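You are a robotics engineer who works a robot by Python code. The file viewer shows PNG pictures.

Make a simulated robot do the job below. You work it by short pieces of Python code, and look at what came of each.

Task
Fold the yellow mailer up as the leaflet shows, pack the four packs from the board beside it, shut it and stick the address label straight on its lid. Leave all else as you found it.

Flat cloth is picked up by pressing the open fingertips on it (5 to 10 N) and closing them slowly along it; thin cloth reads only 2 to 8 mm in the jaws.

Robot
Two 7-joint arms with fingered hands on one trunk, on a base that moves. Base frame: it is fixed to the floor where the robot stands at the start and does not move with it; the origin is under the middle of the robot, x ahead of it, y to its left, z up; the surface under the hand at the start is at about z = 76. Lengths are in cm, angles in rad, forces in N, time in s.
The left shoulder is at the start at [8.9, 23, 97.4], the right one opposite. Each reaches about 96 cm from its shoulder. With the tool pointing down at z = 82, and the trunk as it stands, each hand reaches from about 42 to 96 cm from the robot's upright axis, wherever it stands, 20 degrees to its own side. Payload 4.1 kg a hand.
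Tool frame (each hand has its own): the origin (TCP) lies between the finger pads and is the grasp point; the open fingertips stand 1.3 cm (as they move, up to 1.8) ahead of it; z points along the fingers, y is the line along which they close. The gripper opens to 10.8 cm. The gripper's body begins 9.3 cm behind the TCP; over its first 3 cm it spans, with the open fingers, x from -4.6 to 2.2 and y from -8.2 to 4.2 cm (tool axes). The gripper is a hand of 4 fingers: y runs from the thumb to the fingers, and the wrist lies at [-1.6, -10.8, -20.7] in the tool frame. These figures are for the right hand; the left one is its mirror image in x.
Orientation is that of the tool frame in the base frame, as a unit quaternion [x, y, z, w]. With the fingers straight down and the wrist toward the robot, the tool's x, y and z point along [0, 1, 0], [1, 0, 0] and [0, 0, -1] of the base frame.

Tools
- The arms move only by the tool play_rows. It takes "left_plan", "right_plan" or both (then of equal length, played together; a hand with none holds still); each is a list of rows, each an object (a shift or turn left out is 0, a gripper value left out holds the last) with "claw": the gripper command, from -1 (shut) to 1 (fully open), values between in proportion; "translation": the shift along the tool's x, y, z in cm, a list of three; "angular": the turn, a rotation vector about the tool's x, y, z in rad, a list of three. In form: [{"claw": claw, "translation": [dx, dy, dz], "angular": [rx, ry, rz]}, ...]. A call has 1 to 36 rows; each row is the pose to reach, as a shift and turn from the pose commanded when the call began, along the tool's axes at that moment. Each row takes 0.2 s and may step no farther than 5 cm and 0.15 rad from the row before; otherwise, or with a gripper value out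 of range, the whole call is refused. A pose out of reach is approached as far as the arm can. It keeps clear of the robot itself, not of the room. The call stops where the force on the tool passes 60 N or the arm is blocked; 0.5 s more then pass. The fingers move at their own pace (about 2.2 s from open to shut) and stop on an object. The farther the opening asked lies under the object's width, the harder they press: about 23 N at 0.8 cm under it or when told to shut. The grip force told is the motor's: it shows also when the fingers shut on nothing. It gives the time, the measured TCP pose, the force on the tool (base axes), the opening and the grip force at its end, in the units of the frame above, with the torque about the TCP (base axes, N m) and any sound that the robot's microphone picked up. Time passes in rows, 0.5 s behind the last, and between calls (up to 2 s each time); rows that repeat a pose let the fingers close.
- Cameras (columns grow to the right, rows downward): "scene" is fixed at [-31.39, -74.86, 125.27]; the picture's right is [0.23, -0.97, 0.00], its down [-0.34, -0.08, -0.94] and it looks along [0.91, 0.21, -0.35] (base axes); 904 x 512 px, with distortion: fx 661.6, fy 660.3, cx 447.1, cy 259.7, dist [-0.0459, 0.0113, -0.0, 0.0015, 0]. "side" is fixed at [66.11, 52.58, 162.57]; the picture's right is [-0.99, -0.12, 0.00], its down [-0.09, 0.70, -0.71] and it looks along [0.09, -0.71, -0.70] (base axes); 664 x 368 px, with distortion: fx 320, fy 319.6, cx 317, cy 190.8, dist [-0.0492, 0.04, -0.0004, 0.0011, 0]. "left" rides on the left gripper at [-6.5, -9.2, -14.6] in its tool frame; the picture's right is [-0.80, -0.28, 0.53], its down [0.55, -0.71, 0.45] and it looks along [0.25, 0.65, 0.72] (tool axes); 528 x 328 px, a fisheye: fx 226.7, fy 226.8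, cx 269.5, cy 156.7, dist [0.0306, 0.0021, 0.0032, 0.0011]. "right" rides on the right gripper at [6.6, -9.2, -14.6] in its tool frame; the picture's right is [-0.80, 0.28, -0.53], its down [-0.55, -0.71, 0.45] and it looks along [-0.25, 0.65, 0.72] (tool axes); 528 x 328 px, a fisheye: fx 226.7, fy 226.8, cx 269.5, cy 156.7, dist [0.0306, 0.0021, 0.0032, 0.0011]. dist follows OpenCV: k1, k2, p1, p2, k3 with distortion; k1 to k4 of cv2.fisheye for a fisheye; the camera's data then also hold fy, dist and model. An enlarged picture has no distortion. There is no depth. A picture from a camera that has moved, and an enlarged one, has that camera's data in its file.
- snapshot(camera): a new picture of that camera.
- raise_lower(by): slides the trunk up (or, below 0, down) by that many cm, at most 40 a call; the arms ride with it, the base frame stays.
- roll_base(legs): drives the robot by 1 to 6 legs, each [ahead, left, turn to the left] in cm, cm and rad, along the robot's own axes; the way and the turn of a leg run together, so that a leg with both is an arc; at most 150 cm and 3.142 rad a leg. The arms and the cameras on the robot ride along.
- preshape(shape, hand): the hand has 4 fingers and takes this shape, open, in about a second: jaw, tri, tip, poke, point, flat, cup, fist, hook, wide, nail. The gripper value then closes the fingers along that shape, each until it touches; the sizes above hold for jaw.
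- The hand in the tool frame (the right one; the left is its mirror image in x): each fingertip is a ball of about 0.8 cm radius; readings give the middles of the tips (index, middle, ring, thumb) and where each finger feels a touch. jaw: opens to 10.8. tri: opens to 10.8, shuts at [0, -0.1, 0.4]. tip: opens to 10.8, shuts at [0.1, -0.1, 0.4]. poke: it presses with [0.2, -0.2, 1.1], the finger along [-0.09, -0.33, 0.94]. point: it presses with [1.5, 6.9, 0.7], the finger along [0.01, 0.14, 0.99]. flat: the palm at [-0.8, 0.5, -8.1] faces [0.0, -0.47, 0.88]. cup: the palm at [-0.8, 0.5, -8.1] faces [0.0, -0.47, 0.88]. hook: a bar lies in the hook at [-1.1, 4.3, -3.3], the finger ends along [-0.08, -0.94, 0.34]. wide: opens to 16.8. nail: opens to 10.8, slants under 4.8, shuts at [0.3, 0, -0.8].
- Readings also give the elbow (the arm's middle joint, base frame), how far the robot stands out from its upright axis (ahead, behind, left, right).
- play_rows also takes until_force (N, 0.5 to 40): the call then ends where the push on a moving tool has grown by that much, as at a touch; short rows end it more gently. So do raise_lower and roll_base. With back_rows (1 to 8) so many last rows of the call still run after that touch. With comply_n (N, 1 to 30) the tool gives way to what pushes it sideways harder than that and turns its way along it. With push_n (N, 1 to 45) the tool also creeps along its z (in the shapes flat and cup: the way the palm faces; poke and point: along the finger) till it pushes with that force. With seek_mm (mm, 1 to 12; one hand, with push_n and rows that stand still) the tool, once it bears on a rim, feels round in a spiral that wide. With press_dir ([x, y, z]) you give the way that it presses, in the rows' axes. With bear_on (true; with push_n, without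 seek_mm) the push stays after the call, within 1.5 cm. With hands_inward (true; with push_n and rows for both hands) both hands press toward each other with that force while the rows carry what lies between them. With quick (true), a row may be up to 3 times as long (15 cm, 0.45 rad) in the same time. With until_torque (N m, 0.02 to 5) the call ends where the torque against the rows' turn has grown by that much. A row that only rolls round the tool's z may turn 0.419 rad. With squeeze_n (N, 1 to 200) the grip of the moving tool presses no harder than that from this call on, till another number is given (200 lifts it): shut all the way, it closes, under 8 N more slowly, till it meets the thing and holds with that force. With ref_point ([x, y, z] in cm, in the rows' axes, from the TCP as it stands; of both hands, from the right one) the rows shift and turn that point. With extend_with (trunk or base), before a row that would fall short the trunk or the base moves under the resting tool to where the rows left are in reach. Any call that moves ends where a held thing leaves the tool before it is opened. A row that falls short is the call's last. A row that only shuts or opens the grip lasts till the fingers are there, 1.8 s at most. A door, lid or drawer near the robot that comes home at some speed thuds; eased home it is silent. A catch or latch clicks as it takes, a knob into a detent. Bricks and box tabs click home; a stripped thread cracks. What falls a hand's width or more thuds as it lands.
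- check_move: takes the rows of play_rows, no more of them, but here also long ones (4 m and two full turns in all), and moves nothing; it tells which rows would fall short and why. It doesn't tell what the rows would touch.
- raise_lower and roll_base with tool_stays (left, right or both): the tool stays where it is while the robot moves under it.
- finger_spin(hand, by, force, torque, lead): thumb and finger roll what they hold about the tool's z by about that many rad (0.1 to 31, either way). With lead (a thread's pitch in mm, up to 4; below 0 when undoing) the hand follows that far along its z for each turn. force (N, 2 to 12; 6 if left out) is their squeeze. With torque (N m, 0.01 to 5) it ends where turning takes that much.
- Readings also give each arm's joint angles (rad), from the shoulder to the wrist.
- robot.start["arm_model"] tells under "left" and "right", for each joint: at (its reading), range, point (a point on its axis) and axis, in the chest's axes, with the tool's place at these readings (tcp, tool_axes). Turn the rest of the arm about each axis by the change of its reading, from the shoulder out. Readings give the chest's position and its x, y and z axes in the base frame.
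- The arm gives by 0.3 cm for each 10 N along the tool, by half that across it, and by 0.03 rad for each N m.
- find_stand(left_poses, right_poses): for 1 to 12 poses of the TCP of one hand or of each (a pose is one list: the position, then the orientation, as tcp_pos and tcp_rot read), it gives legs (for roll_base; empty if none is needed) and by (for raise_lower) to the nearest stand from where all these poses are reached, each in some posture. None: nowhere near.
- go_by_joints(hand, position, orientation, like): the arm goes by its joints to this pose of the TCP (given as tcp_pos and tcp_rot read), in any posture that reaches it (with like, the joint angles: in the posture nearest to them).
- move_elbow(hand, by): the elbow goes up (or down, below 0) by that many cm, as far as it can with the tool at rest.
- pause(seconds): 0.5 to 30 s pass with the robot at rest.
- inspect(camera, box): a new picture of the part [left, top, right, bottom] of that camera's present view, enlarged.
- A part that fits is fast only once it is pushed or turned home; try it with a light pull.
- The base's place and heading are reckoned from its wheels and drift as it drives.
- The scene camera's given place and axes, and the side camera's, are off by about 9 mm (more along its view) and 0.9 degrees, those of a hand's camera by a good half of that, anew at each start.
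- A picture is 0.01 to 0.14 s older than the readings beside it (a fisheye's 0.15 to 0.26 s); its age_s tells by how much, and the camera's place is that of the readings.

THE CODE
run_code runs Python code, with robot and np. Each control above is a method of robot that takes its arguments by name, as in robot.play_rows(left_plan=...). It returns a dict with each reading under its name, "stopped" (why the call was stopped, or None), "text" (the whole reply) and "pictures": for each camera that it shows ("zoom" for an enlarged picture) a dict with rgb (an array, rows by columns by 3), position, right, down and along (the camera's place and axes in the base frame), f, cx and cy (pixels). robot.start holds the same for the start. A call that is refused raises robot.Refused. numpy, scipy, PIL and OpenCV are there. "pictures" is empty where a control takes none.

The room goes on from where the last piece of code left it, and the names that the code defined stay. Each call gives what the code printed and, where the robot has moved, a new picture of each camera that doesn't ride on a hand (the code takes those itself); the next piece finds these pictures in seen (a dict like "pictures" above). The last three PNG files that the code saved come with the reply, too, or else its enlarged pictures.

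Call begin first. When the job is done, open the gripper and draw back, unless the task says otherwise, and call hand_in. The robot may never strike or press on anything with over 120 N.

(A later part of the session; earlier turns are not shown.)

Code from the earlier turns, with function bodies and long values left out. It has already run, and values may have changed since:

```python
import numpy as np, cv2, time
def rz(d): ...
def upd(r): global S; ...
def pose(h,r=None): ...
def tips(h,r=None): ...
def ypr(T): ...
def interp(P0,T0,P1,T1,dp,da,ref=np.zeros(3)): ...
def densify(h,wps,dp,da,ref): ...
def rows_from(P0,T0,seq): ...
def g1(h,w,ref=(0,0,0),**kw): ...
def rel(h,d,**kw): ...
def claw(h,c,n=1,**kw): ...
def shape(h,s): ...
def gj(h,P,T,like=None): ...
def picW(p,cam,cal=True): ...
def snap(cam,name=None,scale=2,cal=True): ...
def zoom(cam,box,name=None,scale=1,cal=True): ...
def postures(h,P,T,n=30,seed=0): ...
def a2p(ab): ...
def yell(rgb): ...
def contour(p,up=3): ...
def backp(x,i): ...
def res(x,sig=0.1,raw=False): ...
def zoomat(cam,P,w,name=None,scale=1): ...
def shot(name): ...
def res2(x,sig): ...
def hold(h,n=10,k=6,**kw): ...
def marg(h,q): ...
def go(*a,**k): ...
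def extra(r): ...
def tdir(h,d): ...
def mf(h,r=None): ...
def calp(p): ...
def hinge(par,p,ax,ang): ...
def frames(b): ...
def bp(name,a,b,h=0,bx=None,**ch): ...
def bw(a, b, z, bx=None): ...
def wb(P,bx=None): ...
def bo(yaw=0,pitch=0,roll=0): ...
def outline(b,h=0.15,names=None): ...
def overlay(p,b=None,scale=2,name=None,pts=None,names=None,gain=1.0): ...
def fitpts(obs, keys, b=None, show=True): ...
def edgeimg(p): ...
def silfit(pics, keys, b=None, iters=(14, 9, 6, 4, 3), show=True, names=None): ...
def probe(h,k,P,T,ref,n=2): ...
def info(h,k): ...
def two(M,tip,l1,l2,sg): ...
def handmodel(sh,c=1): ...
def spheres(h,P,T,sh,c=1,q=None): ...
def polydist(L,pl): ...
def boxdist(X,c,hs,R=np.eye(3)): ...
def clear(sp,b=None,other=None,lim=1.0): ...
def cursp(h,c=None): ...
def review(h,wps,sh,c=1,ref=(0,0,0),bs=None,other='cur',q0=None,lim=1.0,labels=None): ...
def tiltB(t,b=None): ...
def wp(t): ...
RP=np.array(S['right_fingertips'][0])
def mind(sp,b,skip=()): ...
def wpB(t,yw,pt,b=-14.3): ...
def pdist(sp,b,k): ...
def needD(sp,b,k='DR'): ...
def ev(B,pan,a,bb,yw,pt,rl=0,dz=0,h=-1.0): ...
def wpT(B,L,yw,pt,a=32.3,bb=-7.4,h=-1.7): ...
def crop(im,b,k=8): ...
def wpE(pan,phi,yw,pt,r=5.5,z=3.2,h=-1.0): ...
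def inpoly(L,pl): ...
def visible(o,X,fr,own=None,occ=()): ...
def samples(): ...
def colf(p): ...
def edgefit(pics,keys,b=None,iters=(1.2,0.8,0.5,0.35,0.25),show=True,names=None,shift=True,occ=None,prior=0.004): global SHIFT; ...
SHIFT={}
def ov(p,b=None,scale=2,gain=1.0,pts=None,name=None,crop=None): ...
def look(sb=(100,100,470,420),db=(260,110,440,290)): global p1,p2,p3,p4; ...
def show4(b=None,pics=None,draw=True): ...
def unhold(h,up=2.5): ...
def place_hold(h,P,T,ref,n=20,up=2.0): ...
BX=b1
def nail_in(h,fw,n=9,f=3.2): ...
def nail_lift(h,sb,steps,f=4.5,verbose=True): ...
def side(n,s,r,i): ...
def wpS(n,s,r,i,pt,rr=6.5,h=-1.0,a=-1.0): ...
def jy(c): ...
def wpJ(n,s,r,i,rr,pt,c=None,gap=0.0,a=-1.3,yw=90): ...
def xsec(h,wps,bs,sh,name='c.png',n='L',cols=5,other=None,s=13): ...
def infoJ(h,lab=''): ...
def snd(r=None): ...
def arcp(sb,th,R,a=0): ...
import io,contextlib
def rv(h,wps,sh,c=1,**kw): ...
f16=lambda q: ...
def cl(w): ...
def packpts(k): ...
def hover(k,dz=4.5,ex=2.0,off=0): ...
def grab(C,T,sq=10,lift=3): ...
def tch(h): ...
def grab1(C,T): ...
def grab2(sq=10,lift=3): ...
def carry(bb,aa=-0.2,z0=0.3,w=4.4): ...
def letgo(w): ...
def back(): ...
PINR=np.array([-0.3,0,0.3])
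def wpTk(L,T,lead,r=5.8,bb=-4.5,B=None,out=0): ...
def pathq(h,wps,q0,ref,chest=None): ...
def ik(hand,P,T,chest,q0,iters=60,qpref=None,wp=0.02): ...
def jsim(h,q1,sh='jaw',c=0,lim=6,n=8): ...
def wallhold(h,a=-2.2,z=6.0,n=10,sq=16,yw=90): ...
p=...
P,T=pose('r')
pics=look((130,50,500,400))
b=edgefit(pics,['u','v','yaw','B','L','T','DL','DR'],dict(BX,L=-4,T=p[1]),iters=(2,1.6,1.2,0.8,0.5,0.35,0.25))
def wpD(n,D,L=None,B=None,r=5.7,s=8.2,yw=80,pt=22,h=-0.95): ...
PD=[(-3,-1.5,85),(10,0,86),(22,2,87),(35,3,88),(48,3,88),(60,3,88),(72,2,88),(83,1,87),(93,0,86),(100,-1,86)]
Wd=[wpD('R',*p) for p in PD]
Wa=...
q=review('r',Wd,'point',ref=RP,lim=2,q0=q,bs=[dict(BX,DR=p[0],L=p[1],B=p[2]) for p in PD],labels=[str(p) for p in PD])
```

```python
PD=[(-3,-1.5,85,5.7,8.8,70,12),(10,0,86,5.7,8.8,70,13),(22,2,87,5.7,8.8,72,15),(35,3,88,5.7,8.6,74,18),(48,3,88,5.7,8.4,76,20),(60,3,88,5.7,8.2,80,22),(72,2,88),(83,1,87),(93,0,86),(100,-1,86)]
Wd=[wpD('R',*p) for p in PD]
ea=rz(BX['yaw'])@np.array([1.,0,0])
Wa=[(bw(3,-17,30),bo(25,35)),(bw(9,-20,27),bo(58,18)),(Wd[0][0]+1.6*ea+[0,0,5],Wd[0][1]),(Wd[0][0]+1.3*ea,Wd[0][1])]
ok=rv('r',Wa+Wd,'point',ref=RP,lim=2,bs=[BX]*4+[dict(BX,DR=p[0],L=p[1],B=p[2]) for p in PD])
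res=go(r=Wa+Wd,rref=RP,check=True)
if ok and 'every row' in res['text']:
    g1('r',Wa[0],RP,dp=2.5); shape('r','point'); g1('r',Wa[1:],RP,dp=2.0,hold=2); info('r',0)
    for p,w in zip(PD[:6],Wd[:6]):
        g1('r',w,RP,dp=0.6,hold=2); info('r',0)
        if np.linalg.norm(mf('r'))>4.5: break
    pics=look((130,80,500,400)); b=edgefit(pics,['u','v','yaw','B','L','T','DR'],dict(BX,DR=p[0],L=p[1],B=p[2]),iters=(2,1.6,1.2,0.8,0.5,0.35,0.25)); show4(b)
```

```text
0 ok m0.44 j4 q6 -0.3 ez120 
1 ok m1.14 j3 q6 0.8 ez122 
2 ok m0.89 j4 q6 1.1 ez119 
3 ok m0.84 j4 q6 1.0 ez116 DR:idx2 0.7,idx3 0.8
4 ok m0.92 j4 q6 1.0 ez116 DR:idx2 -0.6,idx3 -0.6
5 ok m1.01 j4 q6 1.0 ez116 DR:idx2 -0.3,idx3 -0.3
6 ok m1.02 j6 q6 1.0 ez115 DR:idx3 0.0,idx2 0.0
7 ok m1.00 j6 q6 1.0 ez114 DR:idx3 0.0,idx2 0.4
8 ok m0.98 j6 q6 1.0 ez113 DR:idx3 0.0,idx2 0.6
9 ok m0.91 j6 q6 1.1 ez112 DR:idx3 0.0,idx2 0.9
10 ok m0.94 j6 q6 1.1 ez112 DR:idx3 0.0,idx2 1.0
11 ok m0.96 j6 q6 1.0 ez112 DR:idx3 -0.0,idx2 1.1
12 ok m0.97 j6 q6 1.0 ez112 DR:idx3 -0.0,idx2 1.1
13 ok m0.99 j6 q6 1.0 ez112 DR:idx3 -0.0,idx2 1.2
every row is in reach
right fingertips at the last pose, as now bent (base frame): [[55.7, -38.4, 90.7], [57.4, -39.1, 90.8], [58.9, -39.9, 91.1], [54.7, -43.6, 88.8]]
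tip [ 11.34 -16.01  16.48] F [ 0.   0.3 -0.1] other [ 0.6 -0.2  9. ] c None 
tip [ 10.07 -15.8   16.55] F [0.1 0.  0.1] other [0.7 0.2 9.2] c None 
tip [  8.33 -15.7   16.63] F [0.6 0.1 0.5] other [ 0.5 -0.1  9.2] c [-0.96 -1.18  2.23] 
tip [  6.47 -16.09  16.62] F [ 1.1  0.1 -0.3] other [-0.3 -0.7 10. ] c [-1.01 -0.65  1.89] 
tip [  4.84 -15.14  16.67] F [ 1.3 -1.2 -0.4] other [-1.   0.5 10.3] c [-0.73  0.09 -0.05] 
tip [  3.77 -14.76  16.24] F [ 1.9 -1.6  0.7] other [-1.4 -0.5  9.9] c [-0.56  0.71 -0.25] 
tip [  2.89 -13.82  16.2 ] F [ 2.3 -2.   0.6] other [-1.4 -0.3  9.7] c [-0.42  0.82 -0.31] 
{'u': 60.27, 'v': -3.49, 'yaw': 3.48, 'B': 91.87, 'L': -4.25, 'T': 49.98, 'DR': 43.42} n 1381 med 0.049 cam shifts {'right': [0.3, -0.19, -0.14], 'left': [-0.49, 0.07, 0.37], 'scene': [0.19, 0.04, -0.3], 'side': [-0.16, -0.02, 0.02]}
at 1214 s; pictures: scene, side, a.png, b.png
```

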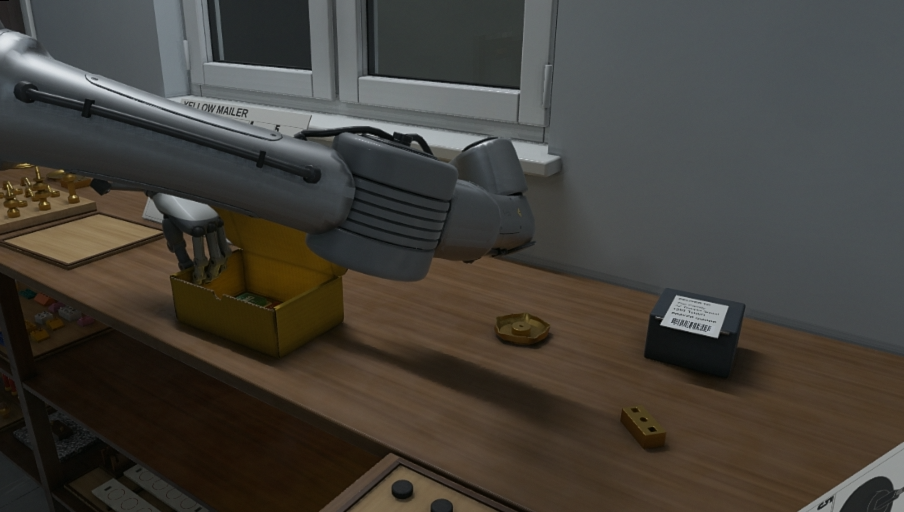

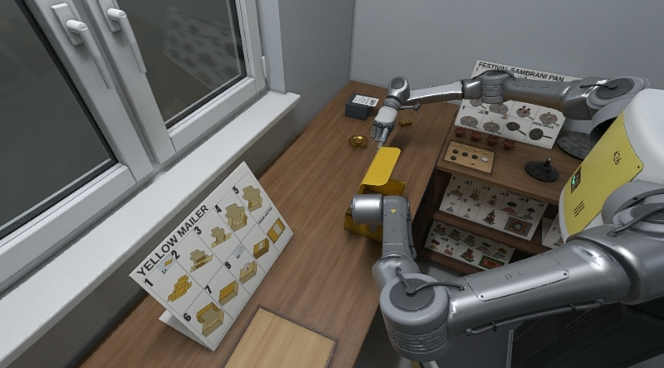

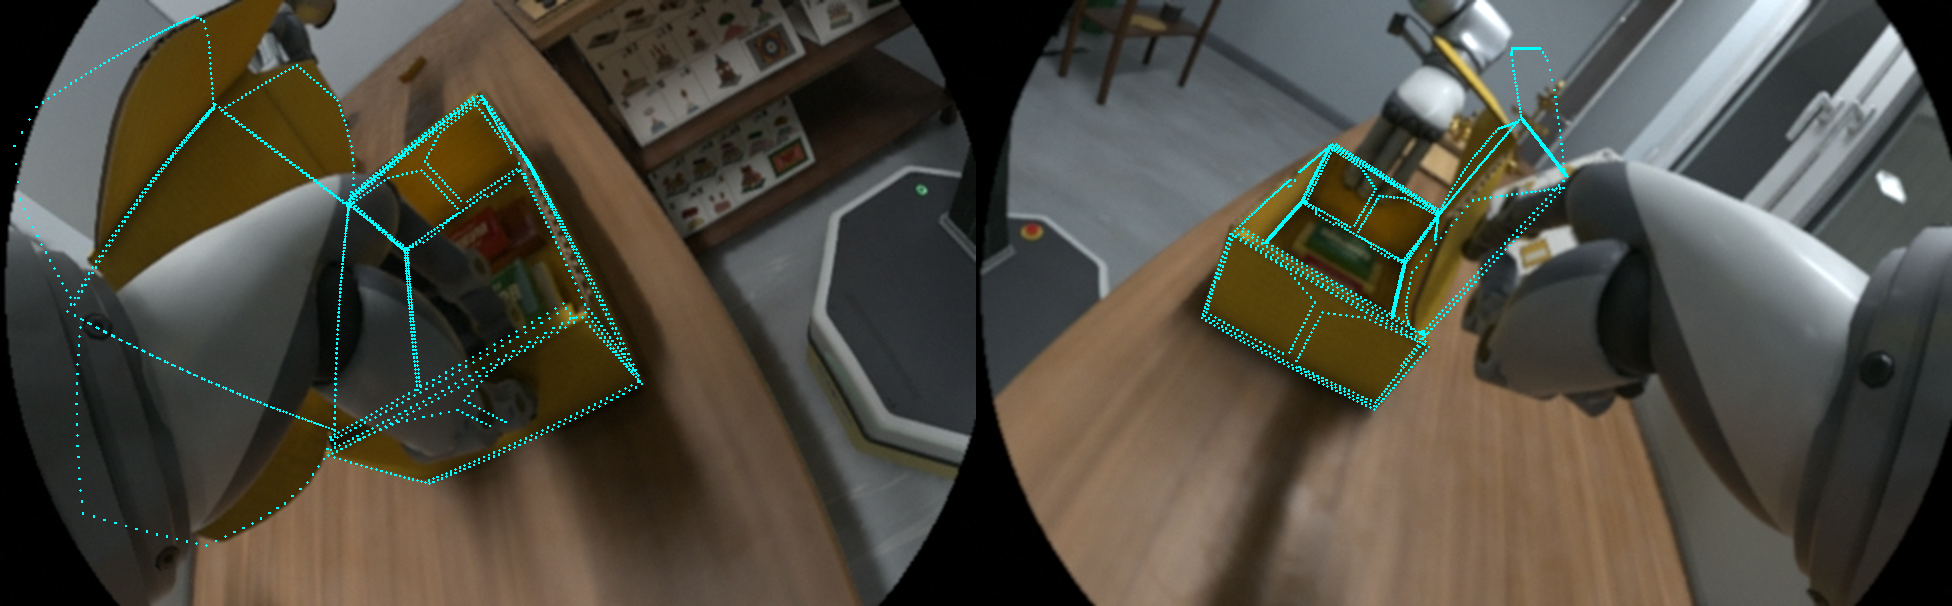

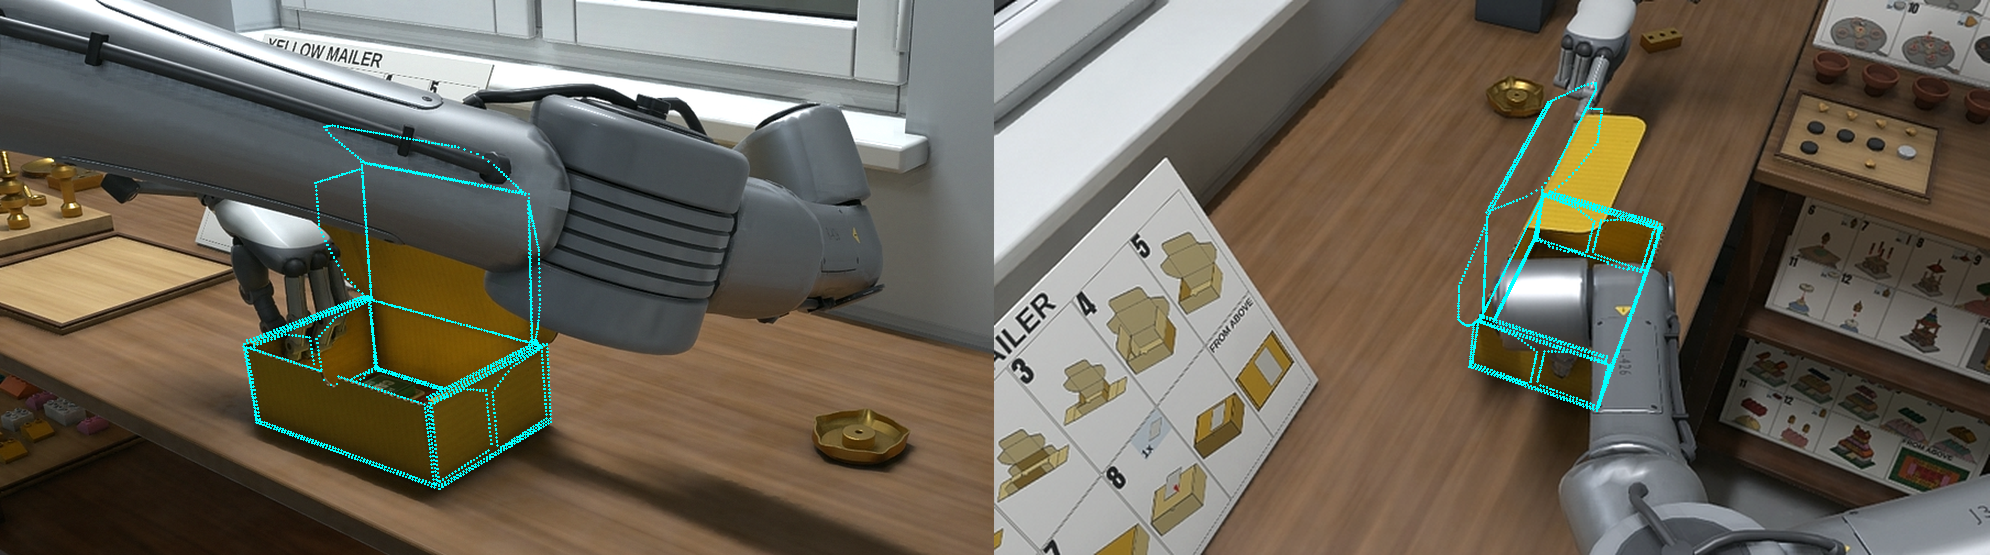

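```python
def bestfit(pics,keys,guesses,iters=(2,1.4,1.0,0.7,0.5,0.35,0.25)):
    out=[]
    for g in guesses:
        s=io.StringIO()
        with contextlib.redirect_stdout(s): bb=edgefit(pics,keys,dict(BX,**g),iters=iters)
        t=s.getvalue(); print(t,end=''); n=int(t.split(' n ')[1].split()[0]); m=float(t.split('med ')[1].split()[0]); out.append((n/(m+0.02),bb,dict(SHIFT)))
    sc,bb,sh=max(out,key=lambda o:o[0]); SHIFT.clear(); SHIFT.update(sh); return bb
g0=dict(u=60.27,v=-3.49,yaw=3.5,B=91.5)
b=bestfit(pics,['u','v','yaw','B','L','T','DR'],[dict(g0,L=10,DR=20),dict(g0,L=15,DR=15),dict(g0,L=20,DR=10),dict(g0,L=13,DR=30)]); show4(b)
print(clear(cursp('l',-0.8),b=b,lim=3)); print(wb(tips('r')[0],b))
```

```text
{'u': 60.24, 'v': -3.48, 'yaw': 3.2, 'B': 90.52, 'L': 14.15, 'T': 59.77, 'DR': 20.03} n 1522 med 0.041 cam shifts {'right': [0.17, -0.02, -0.3], 'left': [-0.43, -0.05, 0.09], 'scene': [0.18, 0.1, -0.32], 'side': [-0.14, -0.09, -0.1]}
{'u': 60.24, 'v': -3.48, 'yaw': 3.2, 'B': 90.55, 'L': 14.11, 'T': 59.86, 'DR': 19.99} n 1523 med 0.042 cam shifts {'right': [0.18, -0.01, -0.3], 'left': [-0.43, -0.04, 0.11], 'scene': [0.19, 0.1, -0.32], 'side': [-0.15, -0.09, -0.1]}
{'u': 60.21, 'v': -3.45, 'yaw': 3.22, 'B': 89.84, 'L': 14.76, 'T': 62.09, 'DR': 20.54} n 1520 med 0.045 cam shifts {'right': [0.17, -0.23, -0.06], 'left': [-0.43, -0.05, 0.05], 'scene': [0.16, 0.12, -0.32], 'side': [-0.11, -0.07, -0.13]}
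{'u': 60.24, 'v': -3.48, 'yaw': 3.2, 'B': 90.5, 'L': 14.17, 'T': 59.7, 'DR': 20.14} n 1523 med 0.042 cam shifts {'right': [0.17, -0.02, -0.29], 'left': [-0.43, -0.06, 0.08], 'scene': [0.18, 0.1, -0.32], 'side': [-0.14, -0.09, -0.1]}
L:palm 2.3,ring1 2.6 | DL:palm 2.0,wrist 3.0 | EBL:ring3 0.5,mid3 1.4 | EFL:th3 0.1,mid3 0.6 | SL:th3 -0.3,th2 0.8 | RL:th3 0.5,th2 0.9 | IL:ring3 0.1,mid3 0.2
[  4.77 -13.33  16.2 ]
at 1214 s; pictures: a.png, b.png
```

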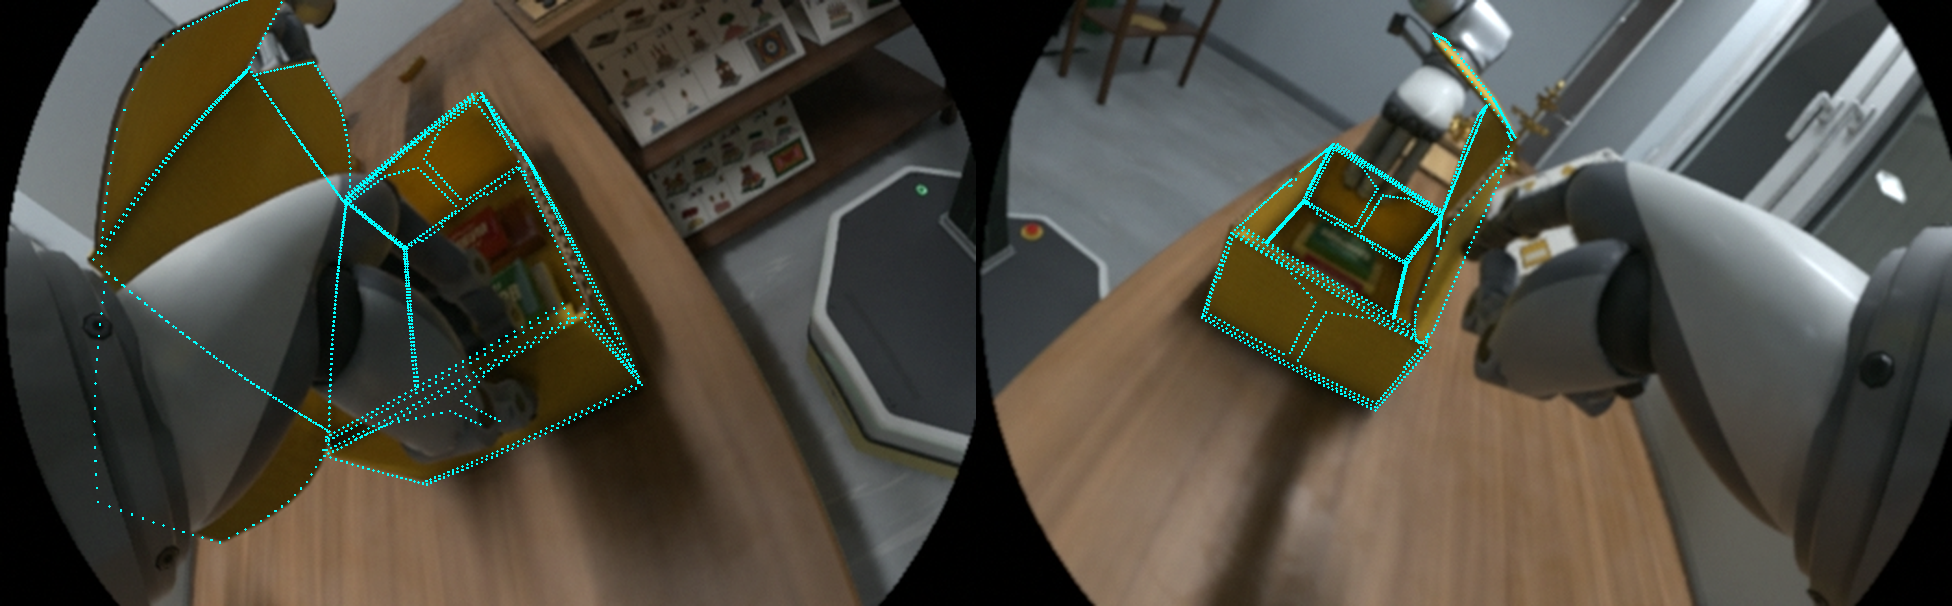

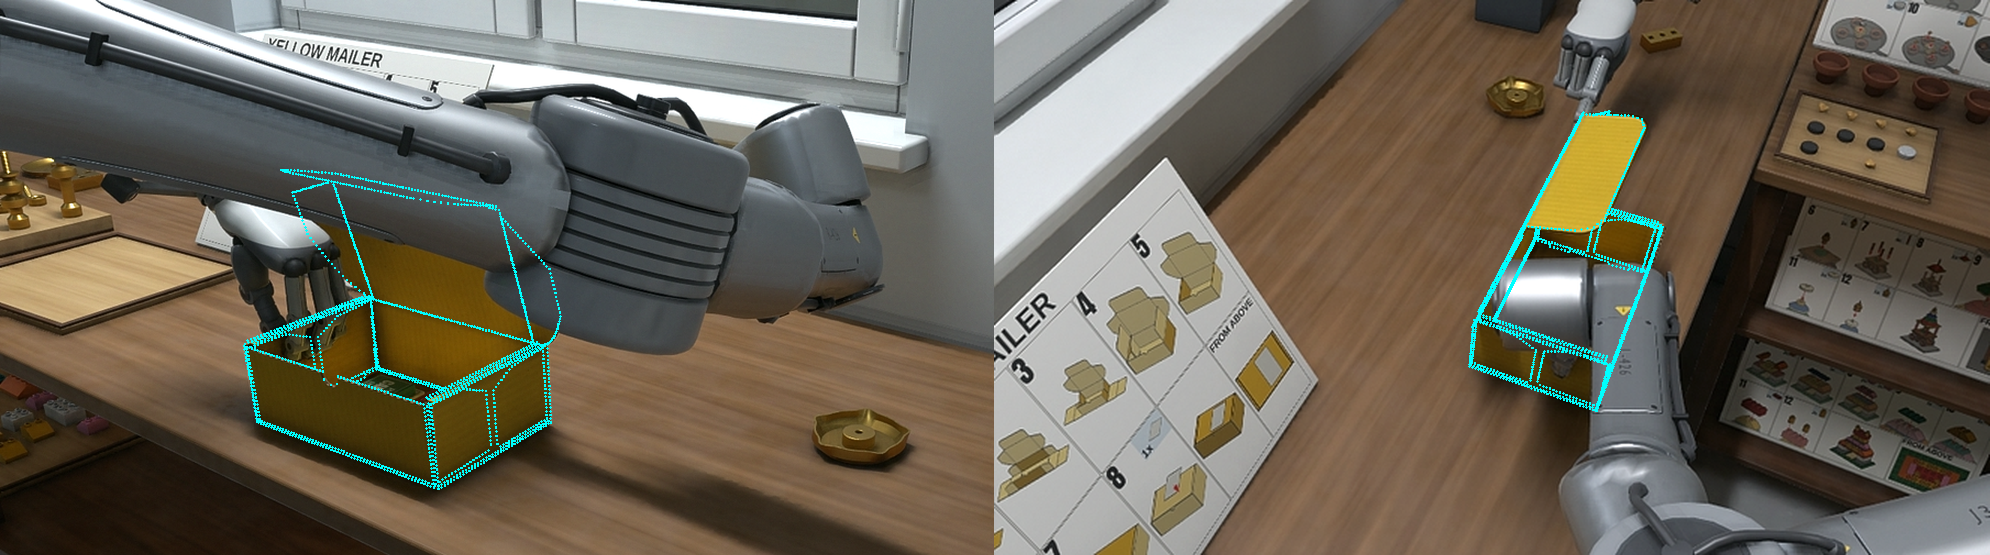

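```python
BX.update(b)
def onflap(n,h,b_,k=0):
    R,t=frames(b_)['D'+n]; x=(tips(h)[k]-t)@R; return np.array([x[0]-14.92,abs(x[1])-10.2,x[2]])
def refit(keys,g=None,its=(1.6,1.1,0.8,0.5,0.35,0.25),sb=(130,80,500,400)):
    global pics,b
    pics=look(sb); b=edgefit(pics,keys,dict(BX,**(g or {})),iters=its); BX.update(b)
KD=['u','v','yaw','B','L','DR']
for D_,L_,r_ in [(22,12,4.6),(30,10,6.1)]:
    g1('r',wpD('R',D_,L_,90.5,r=r_),RP,dp=0.5,hold=2); info('r',0)
refit(KD,dict(DR=30,L=9)); print(onflap('R','r',BX))
for i in range(2):
    D_=BX['DR']+14; L_=min(BX['L'],8)-1
    g1('r',wpD('R',D_,L_,BX['B'],r=6.0),RP,dp=0.5,hold=2); info('r',0)
    refit(KD,dict(DR=D_,L=L_+1)); print(onflap('R','r',BX))
show4(b)
```

```text
tip [  4.28 -14.71  15.69] F [1.2 0.2 0.7] other [-1.3 -1.1  9.1] c [-0.57  0.48 -0.23] 
tip [  3.58 -15.98  15.49] F [ 1.8 -0.3 -0.1] other [-0.2 -1.7 10. ] c [-0.52  0.76 -0.3 ] 
{'u': 59.96, 'v': -3.54, 'yaw': 1.76, 'B': 90.92, 'L': 11.38, 'DR': 19.53} n 1480 med 0.046 cam shifts {'right': [0.25, 0.17, -0.3], 'left': [-0.39, -0.03, 0.11], 'scene': [0.18, 0.1, -0.3], 'side': [-0.16, -0.12, -0.17]}
[ 7.95  5.67 -0.88]
tip [  3.46 -15.71  15.93] F [ 1.5 -0.9 -0. ] other [-0.3 -0.8  9.8] c [-0.46  0.78 -0.22] 
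{'u': 59.68, 'v': -3.55, 'yaw': 0.47, 'B': 89.86, 'L': 11.51, 'DR': 23.6} n 1488 med 0.048 cam shifts {'right': [0.31, 0.14, -0.56], 'left': [-0.25, -0.07, -0.1], 'scene': [0.06, -0.02, -0.34], 'side': [-0.07, 0.0, -0.09]}
[ 8.42  5.54 -0.88]
tip [  3.22 -15.57  15.56] F [ 1.7 -1.1  0.3] other [-0.7 -1.4  9. ] c [-0.31  1.02 -0.31] 
{'u': 59.52, 'v': -3.61, 'yaw': -0.05, 'B': 90.11, 'L': 11.26, 'DR': 31.02} n 1465 med 0.047 cam shifts {'right': [0.22, 0.16, -0.39], 'left': [-0.3, -0.07, -0.03], 'scene': [0.1, 0.06, -0.37], 'side': [-0.09, -0.08, -0.16]}
[ 8.16  5.56 -0.99]
at 1221 s; pictures: scene, side, a.png, b.png
```

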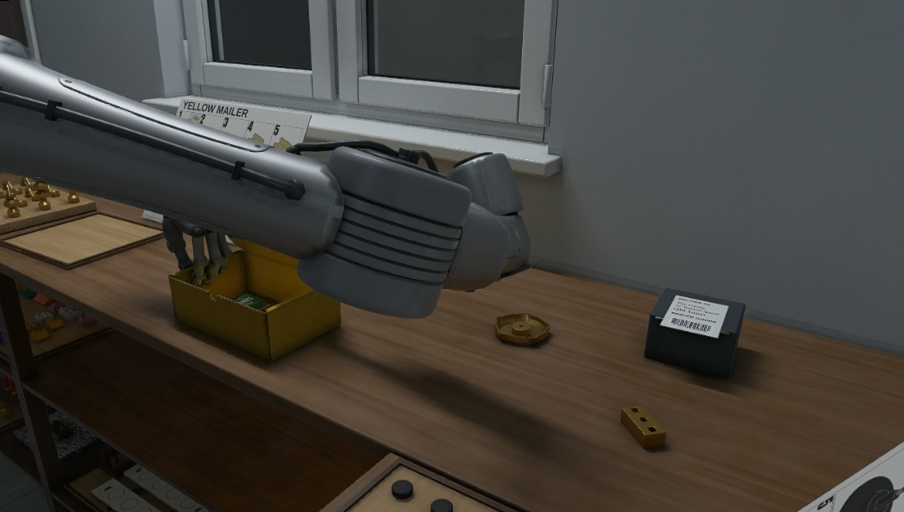

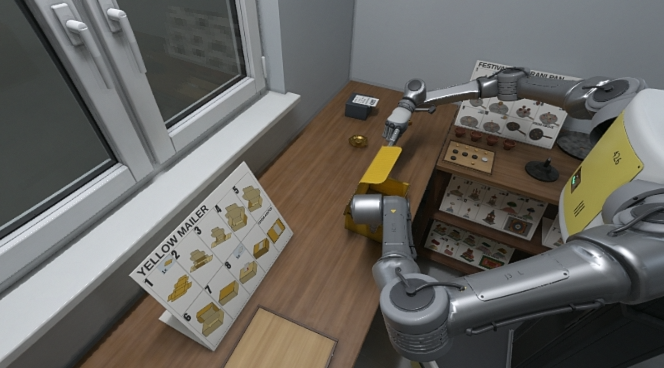

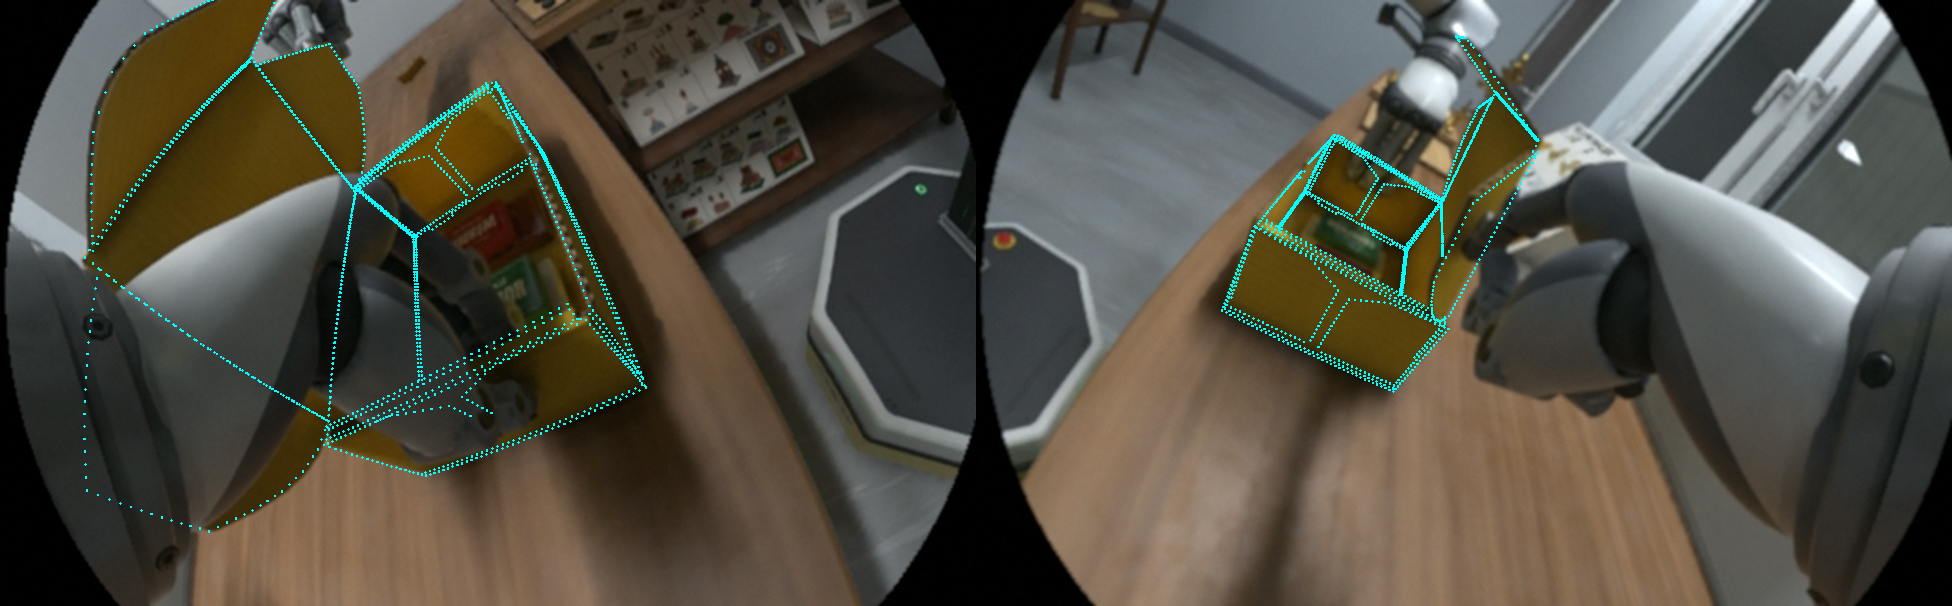

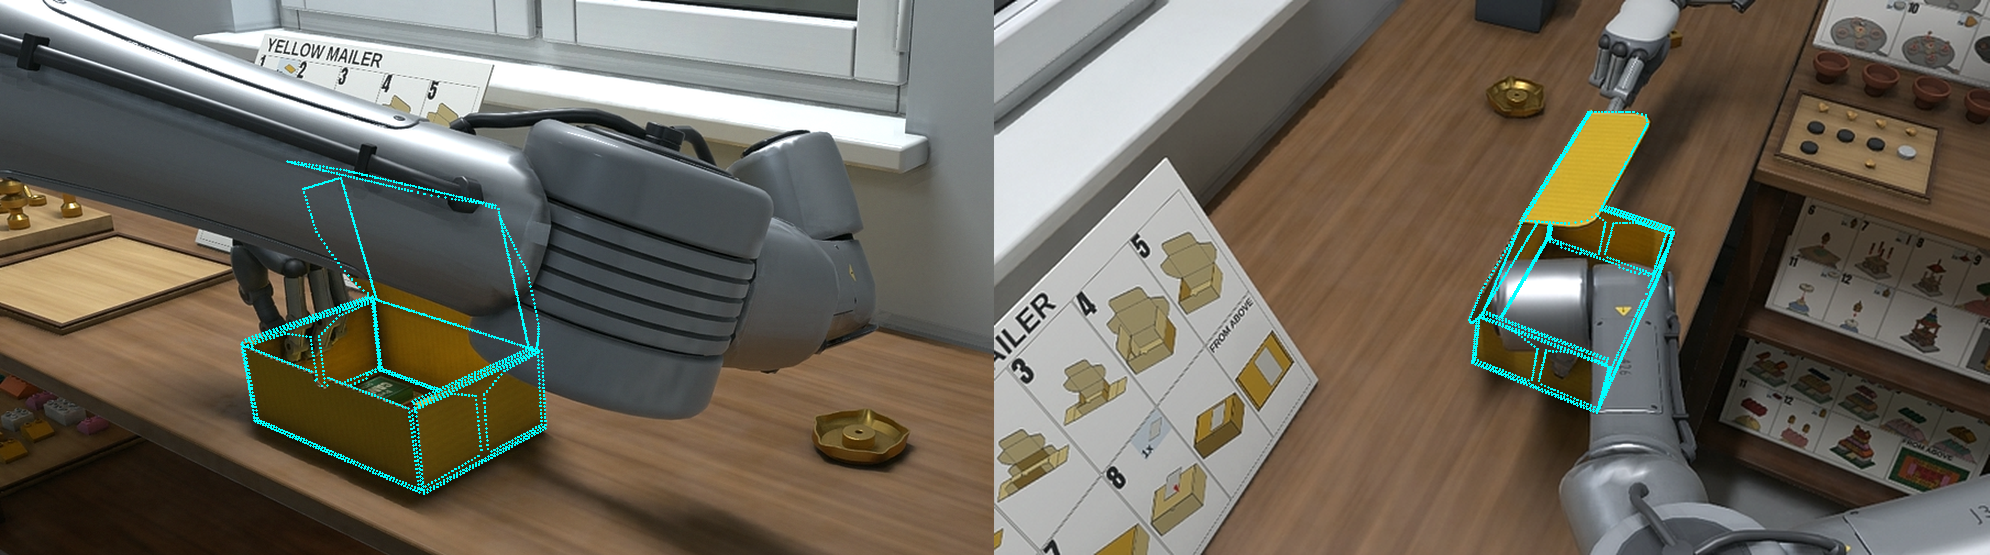

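```python
upd(robot.play_rows(left_plan=[{'claw':-1}]*3,squeeze_n=30)); hold('l',15,10,press_dir=tdir('l',[0,0,-1])); infoJ('l')
for i in range(5):
    D_=min(BX['DR']+17,99); L_=max(min(BX['L'],10)-2,2)
    g1('r',wpD('R',D_,L_,BX['B'],r=5.9),RP,dp=0.5,hold=2); info('r',0)
    refit(KD,dict(DR=D_-5,L=L_+1)); x=onflap('R','r',BX); print(x)
    if BX['DR']>92 or np.linalg.norm(mf('r'))>5 or x[1]>6.5 or x[1]<4: break
show4(b)
```

```text
mid [-1.24 10.09  5.57] th [-2.61 12.04  5.71] w 0.59 gf 22.9 F [-0.7 -0.1 14.2] oth [ 1.3 -1.1 -0.1] touch xxxx [] 
tip [  2.33 -14.9   15.6 ] F [ 1.7 -1.1 -0.4] other [-1.7 -0.6 14.1] c [-0.31  0.9  -0.12] 
{'u': 59.39, 'v': -3.69, 'yaw': -0.76, 'B': 90.4, 'L': 11.39, 'DR': 41.8} n 1431 med 0.046 cam shifts {'right': [0.29, 0.01, -0.44], 'left': [-0.24, -0.01, 0.18], 'scene': [0.14, 0.09, -0.41], 'side': [-0.15, -0.09, -0.14]}
[ 8.39  5.26 -1.  ]
tip [  1.29 -14.01  15.16] F [ 1.4 -1.1  0.6] other [-3.1 -0.4 14.1] c [-0.29  0.88 -0.32] 
{'u': 59.37, 'v': -3.72, 'yaw': -0.93, 'B': 90.35, 'L': 11.63, 'DR': 59.23} n 1342 med 0.046 cam shifts {'right': [0.12, 0.09, -0.18], 'left': [-0.23, 0.01, 0.27], 'scene': [0.11, 0.07, -0.28], 'side': [-0.09, -0.08, -0.1]}
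[ 8.24  5.46 -1.15]
tip [  0.49 -12.25  15.32] F [ 1.1 -1.5  0.4] other [-3.  -0.3 14.4] c [-0.5   0.81 -0.31] 
{'u': 59.4, 'v': -3.61, 'yaw': -0.83, 'B': 89.83, 'L': 9.57, 'DR': 79.64} n 1344 med 0.048 cam shifts {'right': [0.17, 0.08, -0.16], 'left': [-0.18, 0.05, 0.16], 'scene': [0.08, 0.04, -0.31], 'side': [-0.08, -0.06, -0.22]}
[ 8.37  5.7  -1.15]
tip [  0.19 -10.59  15.5 ] F [ 0.6 -1.4  0.5] other [-3.1 -0.3 13.6] c [ 0.51  0.83 -0.18] 
{'u': 59.34, 'v': -3.69, 'yaw': -0.88, 'B': 89.42, 'L': 6.68, 'DR': 97.26} n 1427 med 0.044 cam shifts {'right': [0.01, -0.07, -0.13], 'left': [-0.11, -0.01, 0.14], 'scene': [0.09, 0.11, -0.32], 'side': [-0.07, -0.1, -0.14]}
[ 8.24  6.02 -1.09]
at 1231 s; pictures: scene, side, a.png, b.png
```

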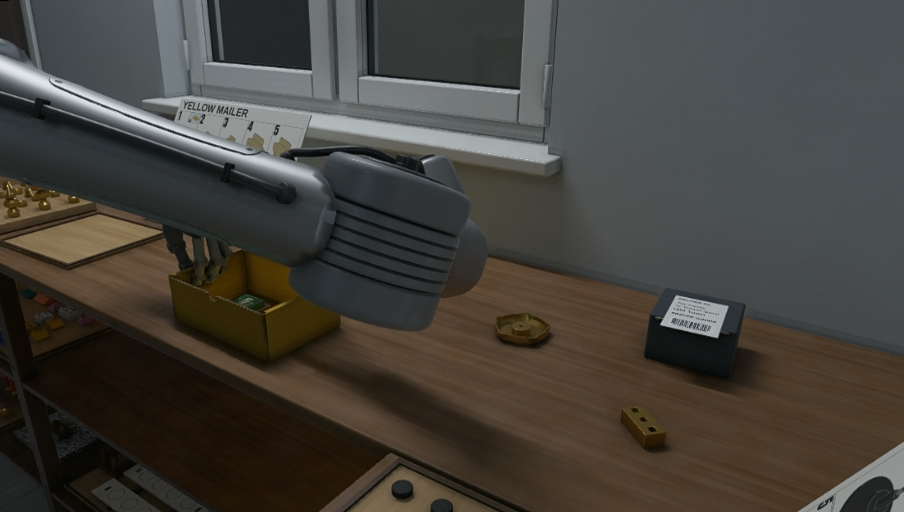

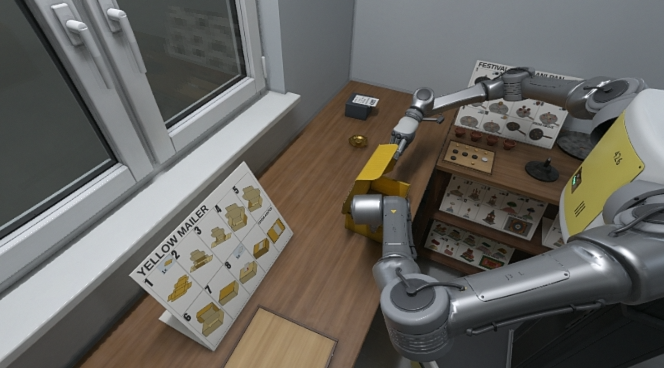

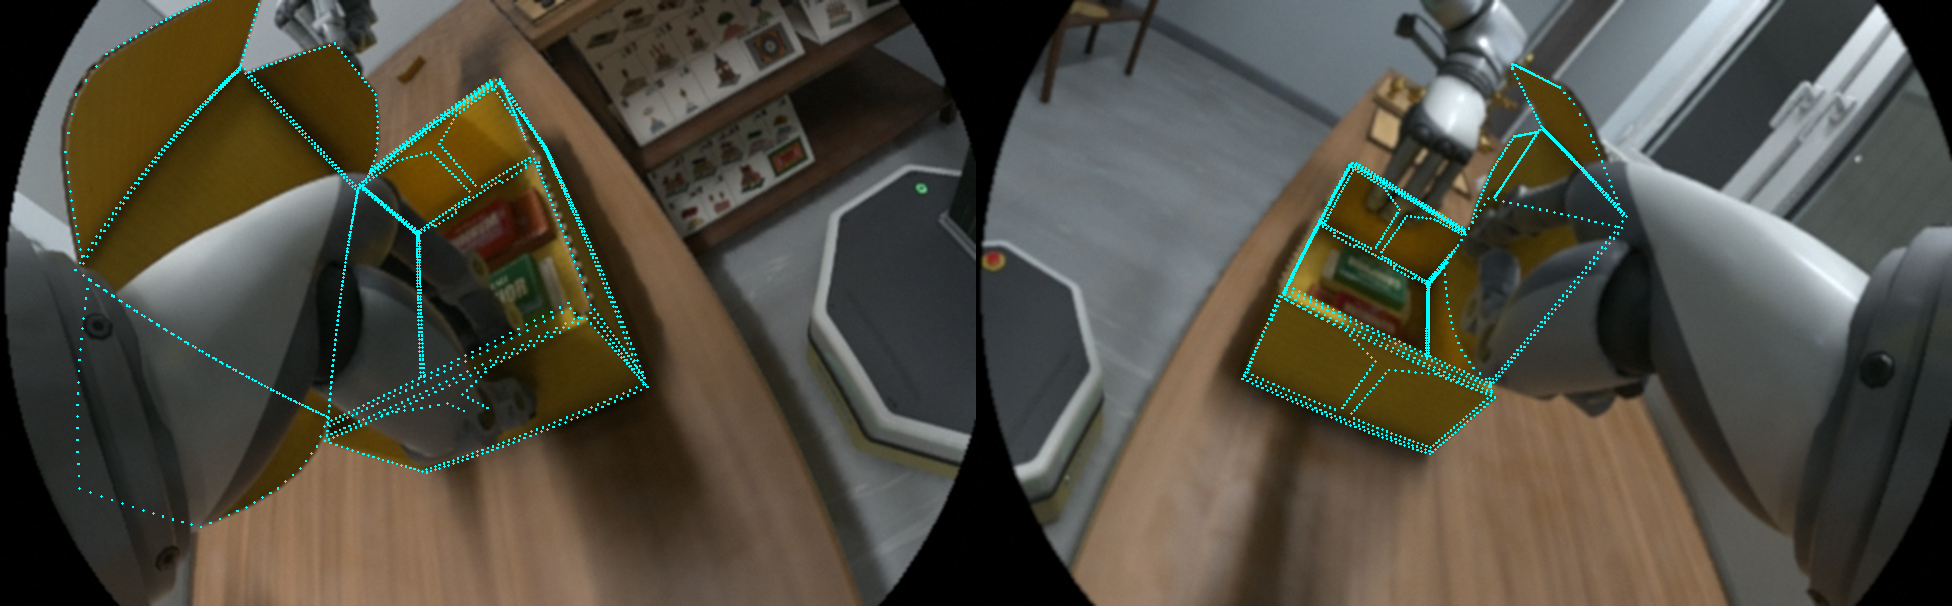

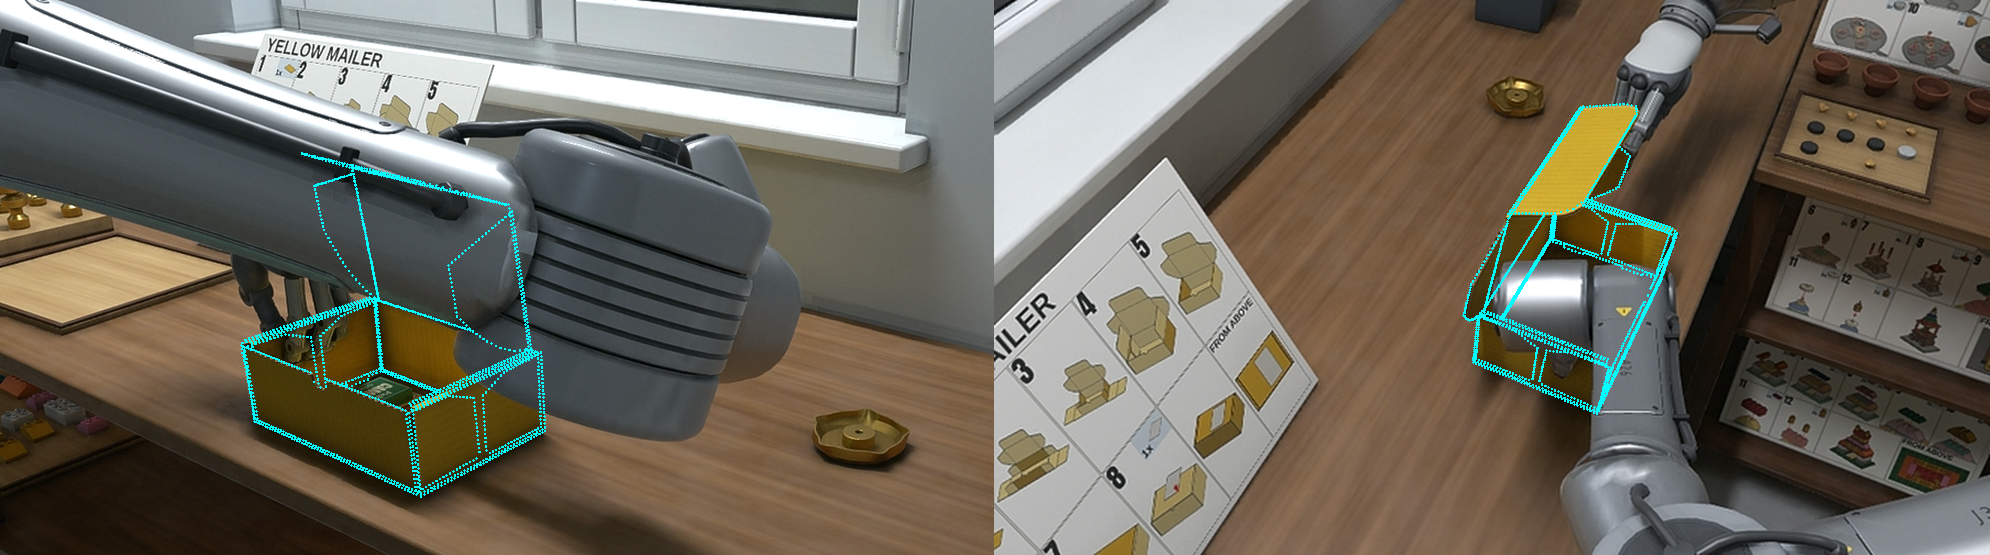

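```python
Wx=[wpD('R',D_,5,89,r=5.8,s=7.9,pt=pt_) for D_,pt_ in [(108,25),(118,28),(126,30)]]
rv('r',Wx,'point',ref=RP,lim=1.5,bs=[dict(BX,DR=D_,L=5,B=89) for D_ in (108,118,126)])
for w in Wx: g1('r',w,RP,dp=0.5,hold=2); info('r',0)
refit(KD,dict(DR=124,L=5)); print(onflap('R','r',BX))
for D_ in (112,100,88,76): g1('r',wpD('R',D_,5,89,r=5.8,s=7.9,pt=26),RP,dp=0.6,hold=1); info('r',0)
refit(KD,dict(DR=88,L=5)); print(onflap('R','r',BX)); show4(b)
```

```text
0 ok m1.04 j4 q6 0.8 ez108 DR:idx3 -0.0,idx2 1.2
1 ok m1.06 j4 q6 0.8 ez107 DR:idx3 -0.0,idx2 1.2
2 ok m1.07 j4 q6 0.8 ez106 DR:idx3 -0.0,idx2 1.2
tip [ 0.87 -9.11 15.42] F [-0.  -1.  -0.3] other [-0.8  0.6 14.3] c [ 0.42  0.81 -0.31] 
tip [ 1.07 -8.31 15.61] F [-0.4 -1.2  0.1] other [ 0.   0.1 14.3] c [ 0.59  0.82 -0.22] 
tip [ 1.51 -7.62 15.49] F [-0.2 -1.1  0.2] other [-0.5  0.2 13.8] c [ 0.54  0.81 -0.25] 
{'u': 59.78, 'v': -3.54, 'yaw': 0.48, 'B': 89.15, 'L': 2.33, 'DR': 121.21} n 1290 med 0.044 cam shifts {'right': [0.16, 0.05, -0.28], 'left': [0.02, 0.03, 0.19], 'scene': [-0.08, -0.0, -0.09], 'side': [0.05, -0.01, -0.14]}
[ 7.7   6.5  -1.13]
tip [ 1.05 -8.79 15.54] F [ 0.  -0.6 -0.3] other [-1.3 -0.4 14. ] c [ 0.44  0.87 -0.17] 
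tip [  0.98 -10.17  15.25] F [-0.7  0.1  0.2] other [-0.8 -0.2 13.9] c [ 0.37  0.9  -0.17] 
tip [  0.91 -11.5   15.67] F [-0.1 -0.7  0.2] other [ 0.5 -0.  13.9] c None 
tip [  1.39 -12.3   15.47] F [0.8 0.2 0.2] other [-2.5  0.9 13.7] c None 
{'u': 59.72, 'v': -3.57, 'yaw': 0.77, 'B': 89.37, 'L': 1.28, 'DR': 87.12} n 1397 med 0.044 cam shifts {'right': [0.17, -0.06, -0.2], 'left': [-0.11, 0.01, 0.25], 'scene': [0.05, 0.06, -0.24], 'side': [-0.06, -0.05, -0.12]}
[ 7.59  5.83 -1.78]
at 1241 s; pictures: scene, side, a.png, b.png
```

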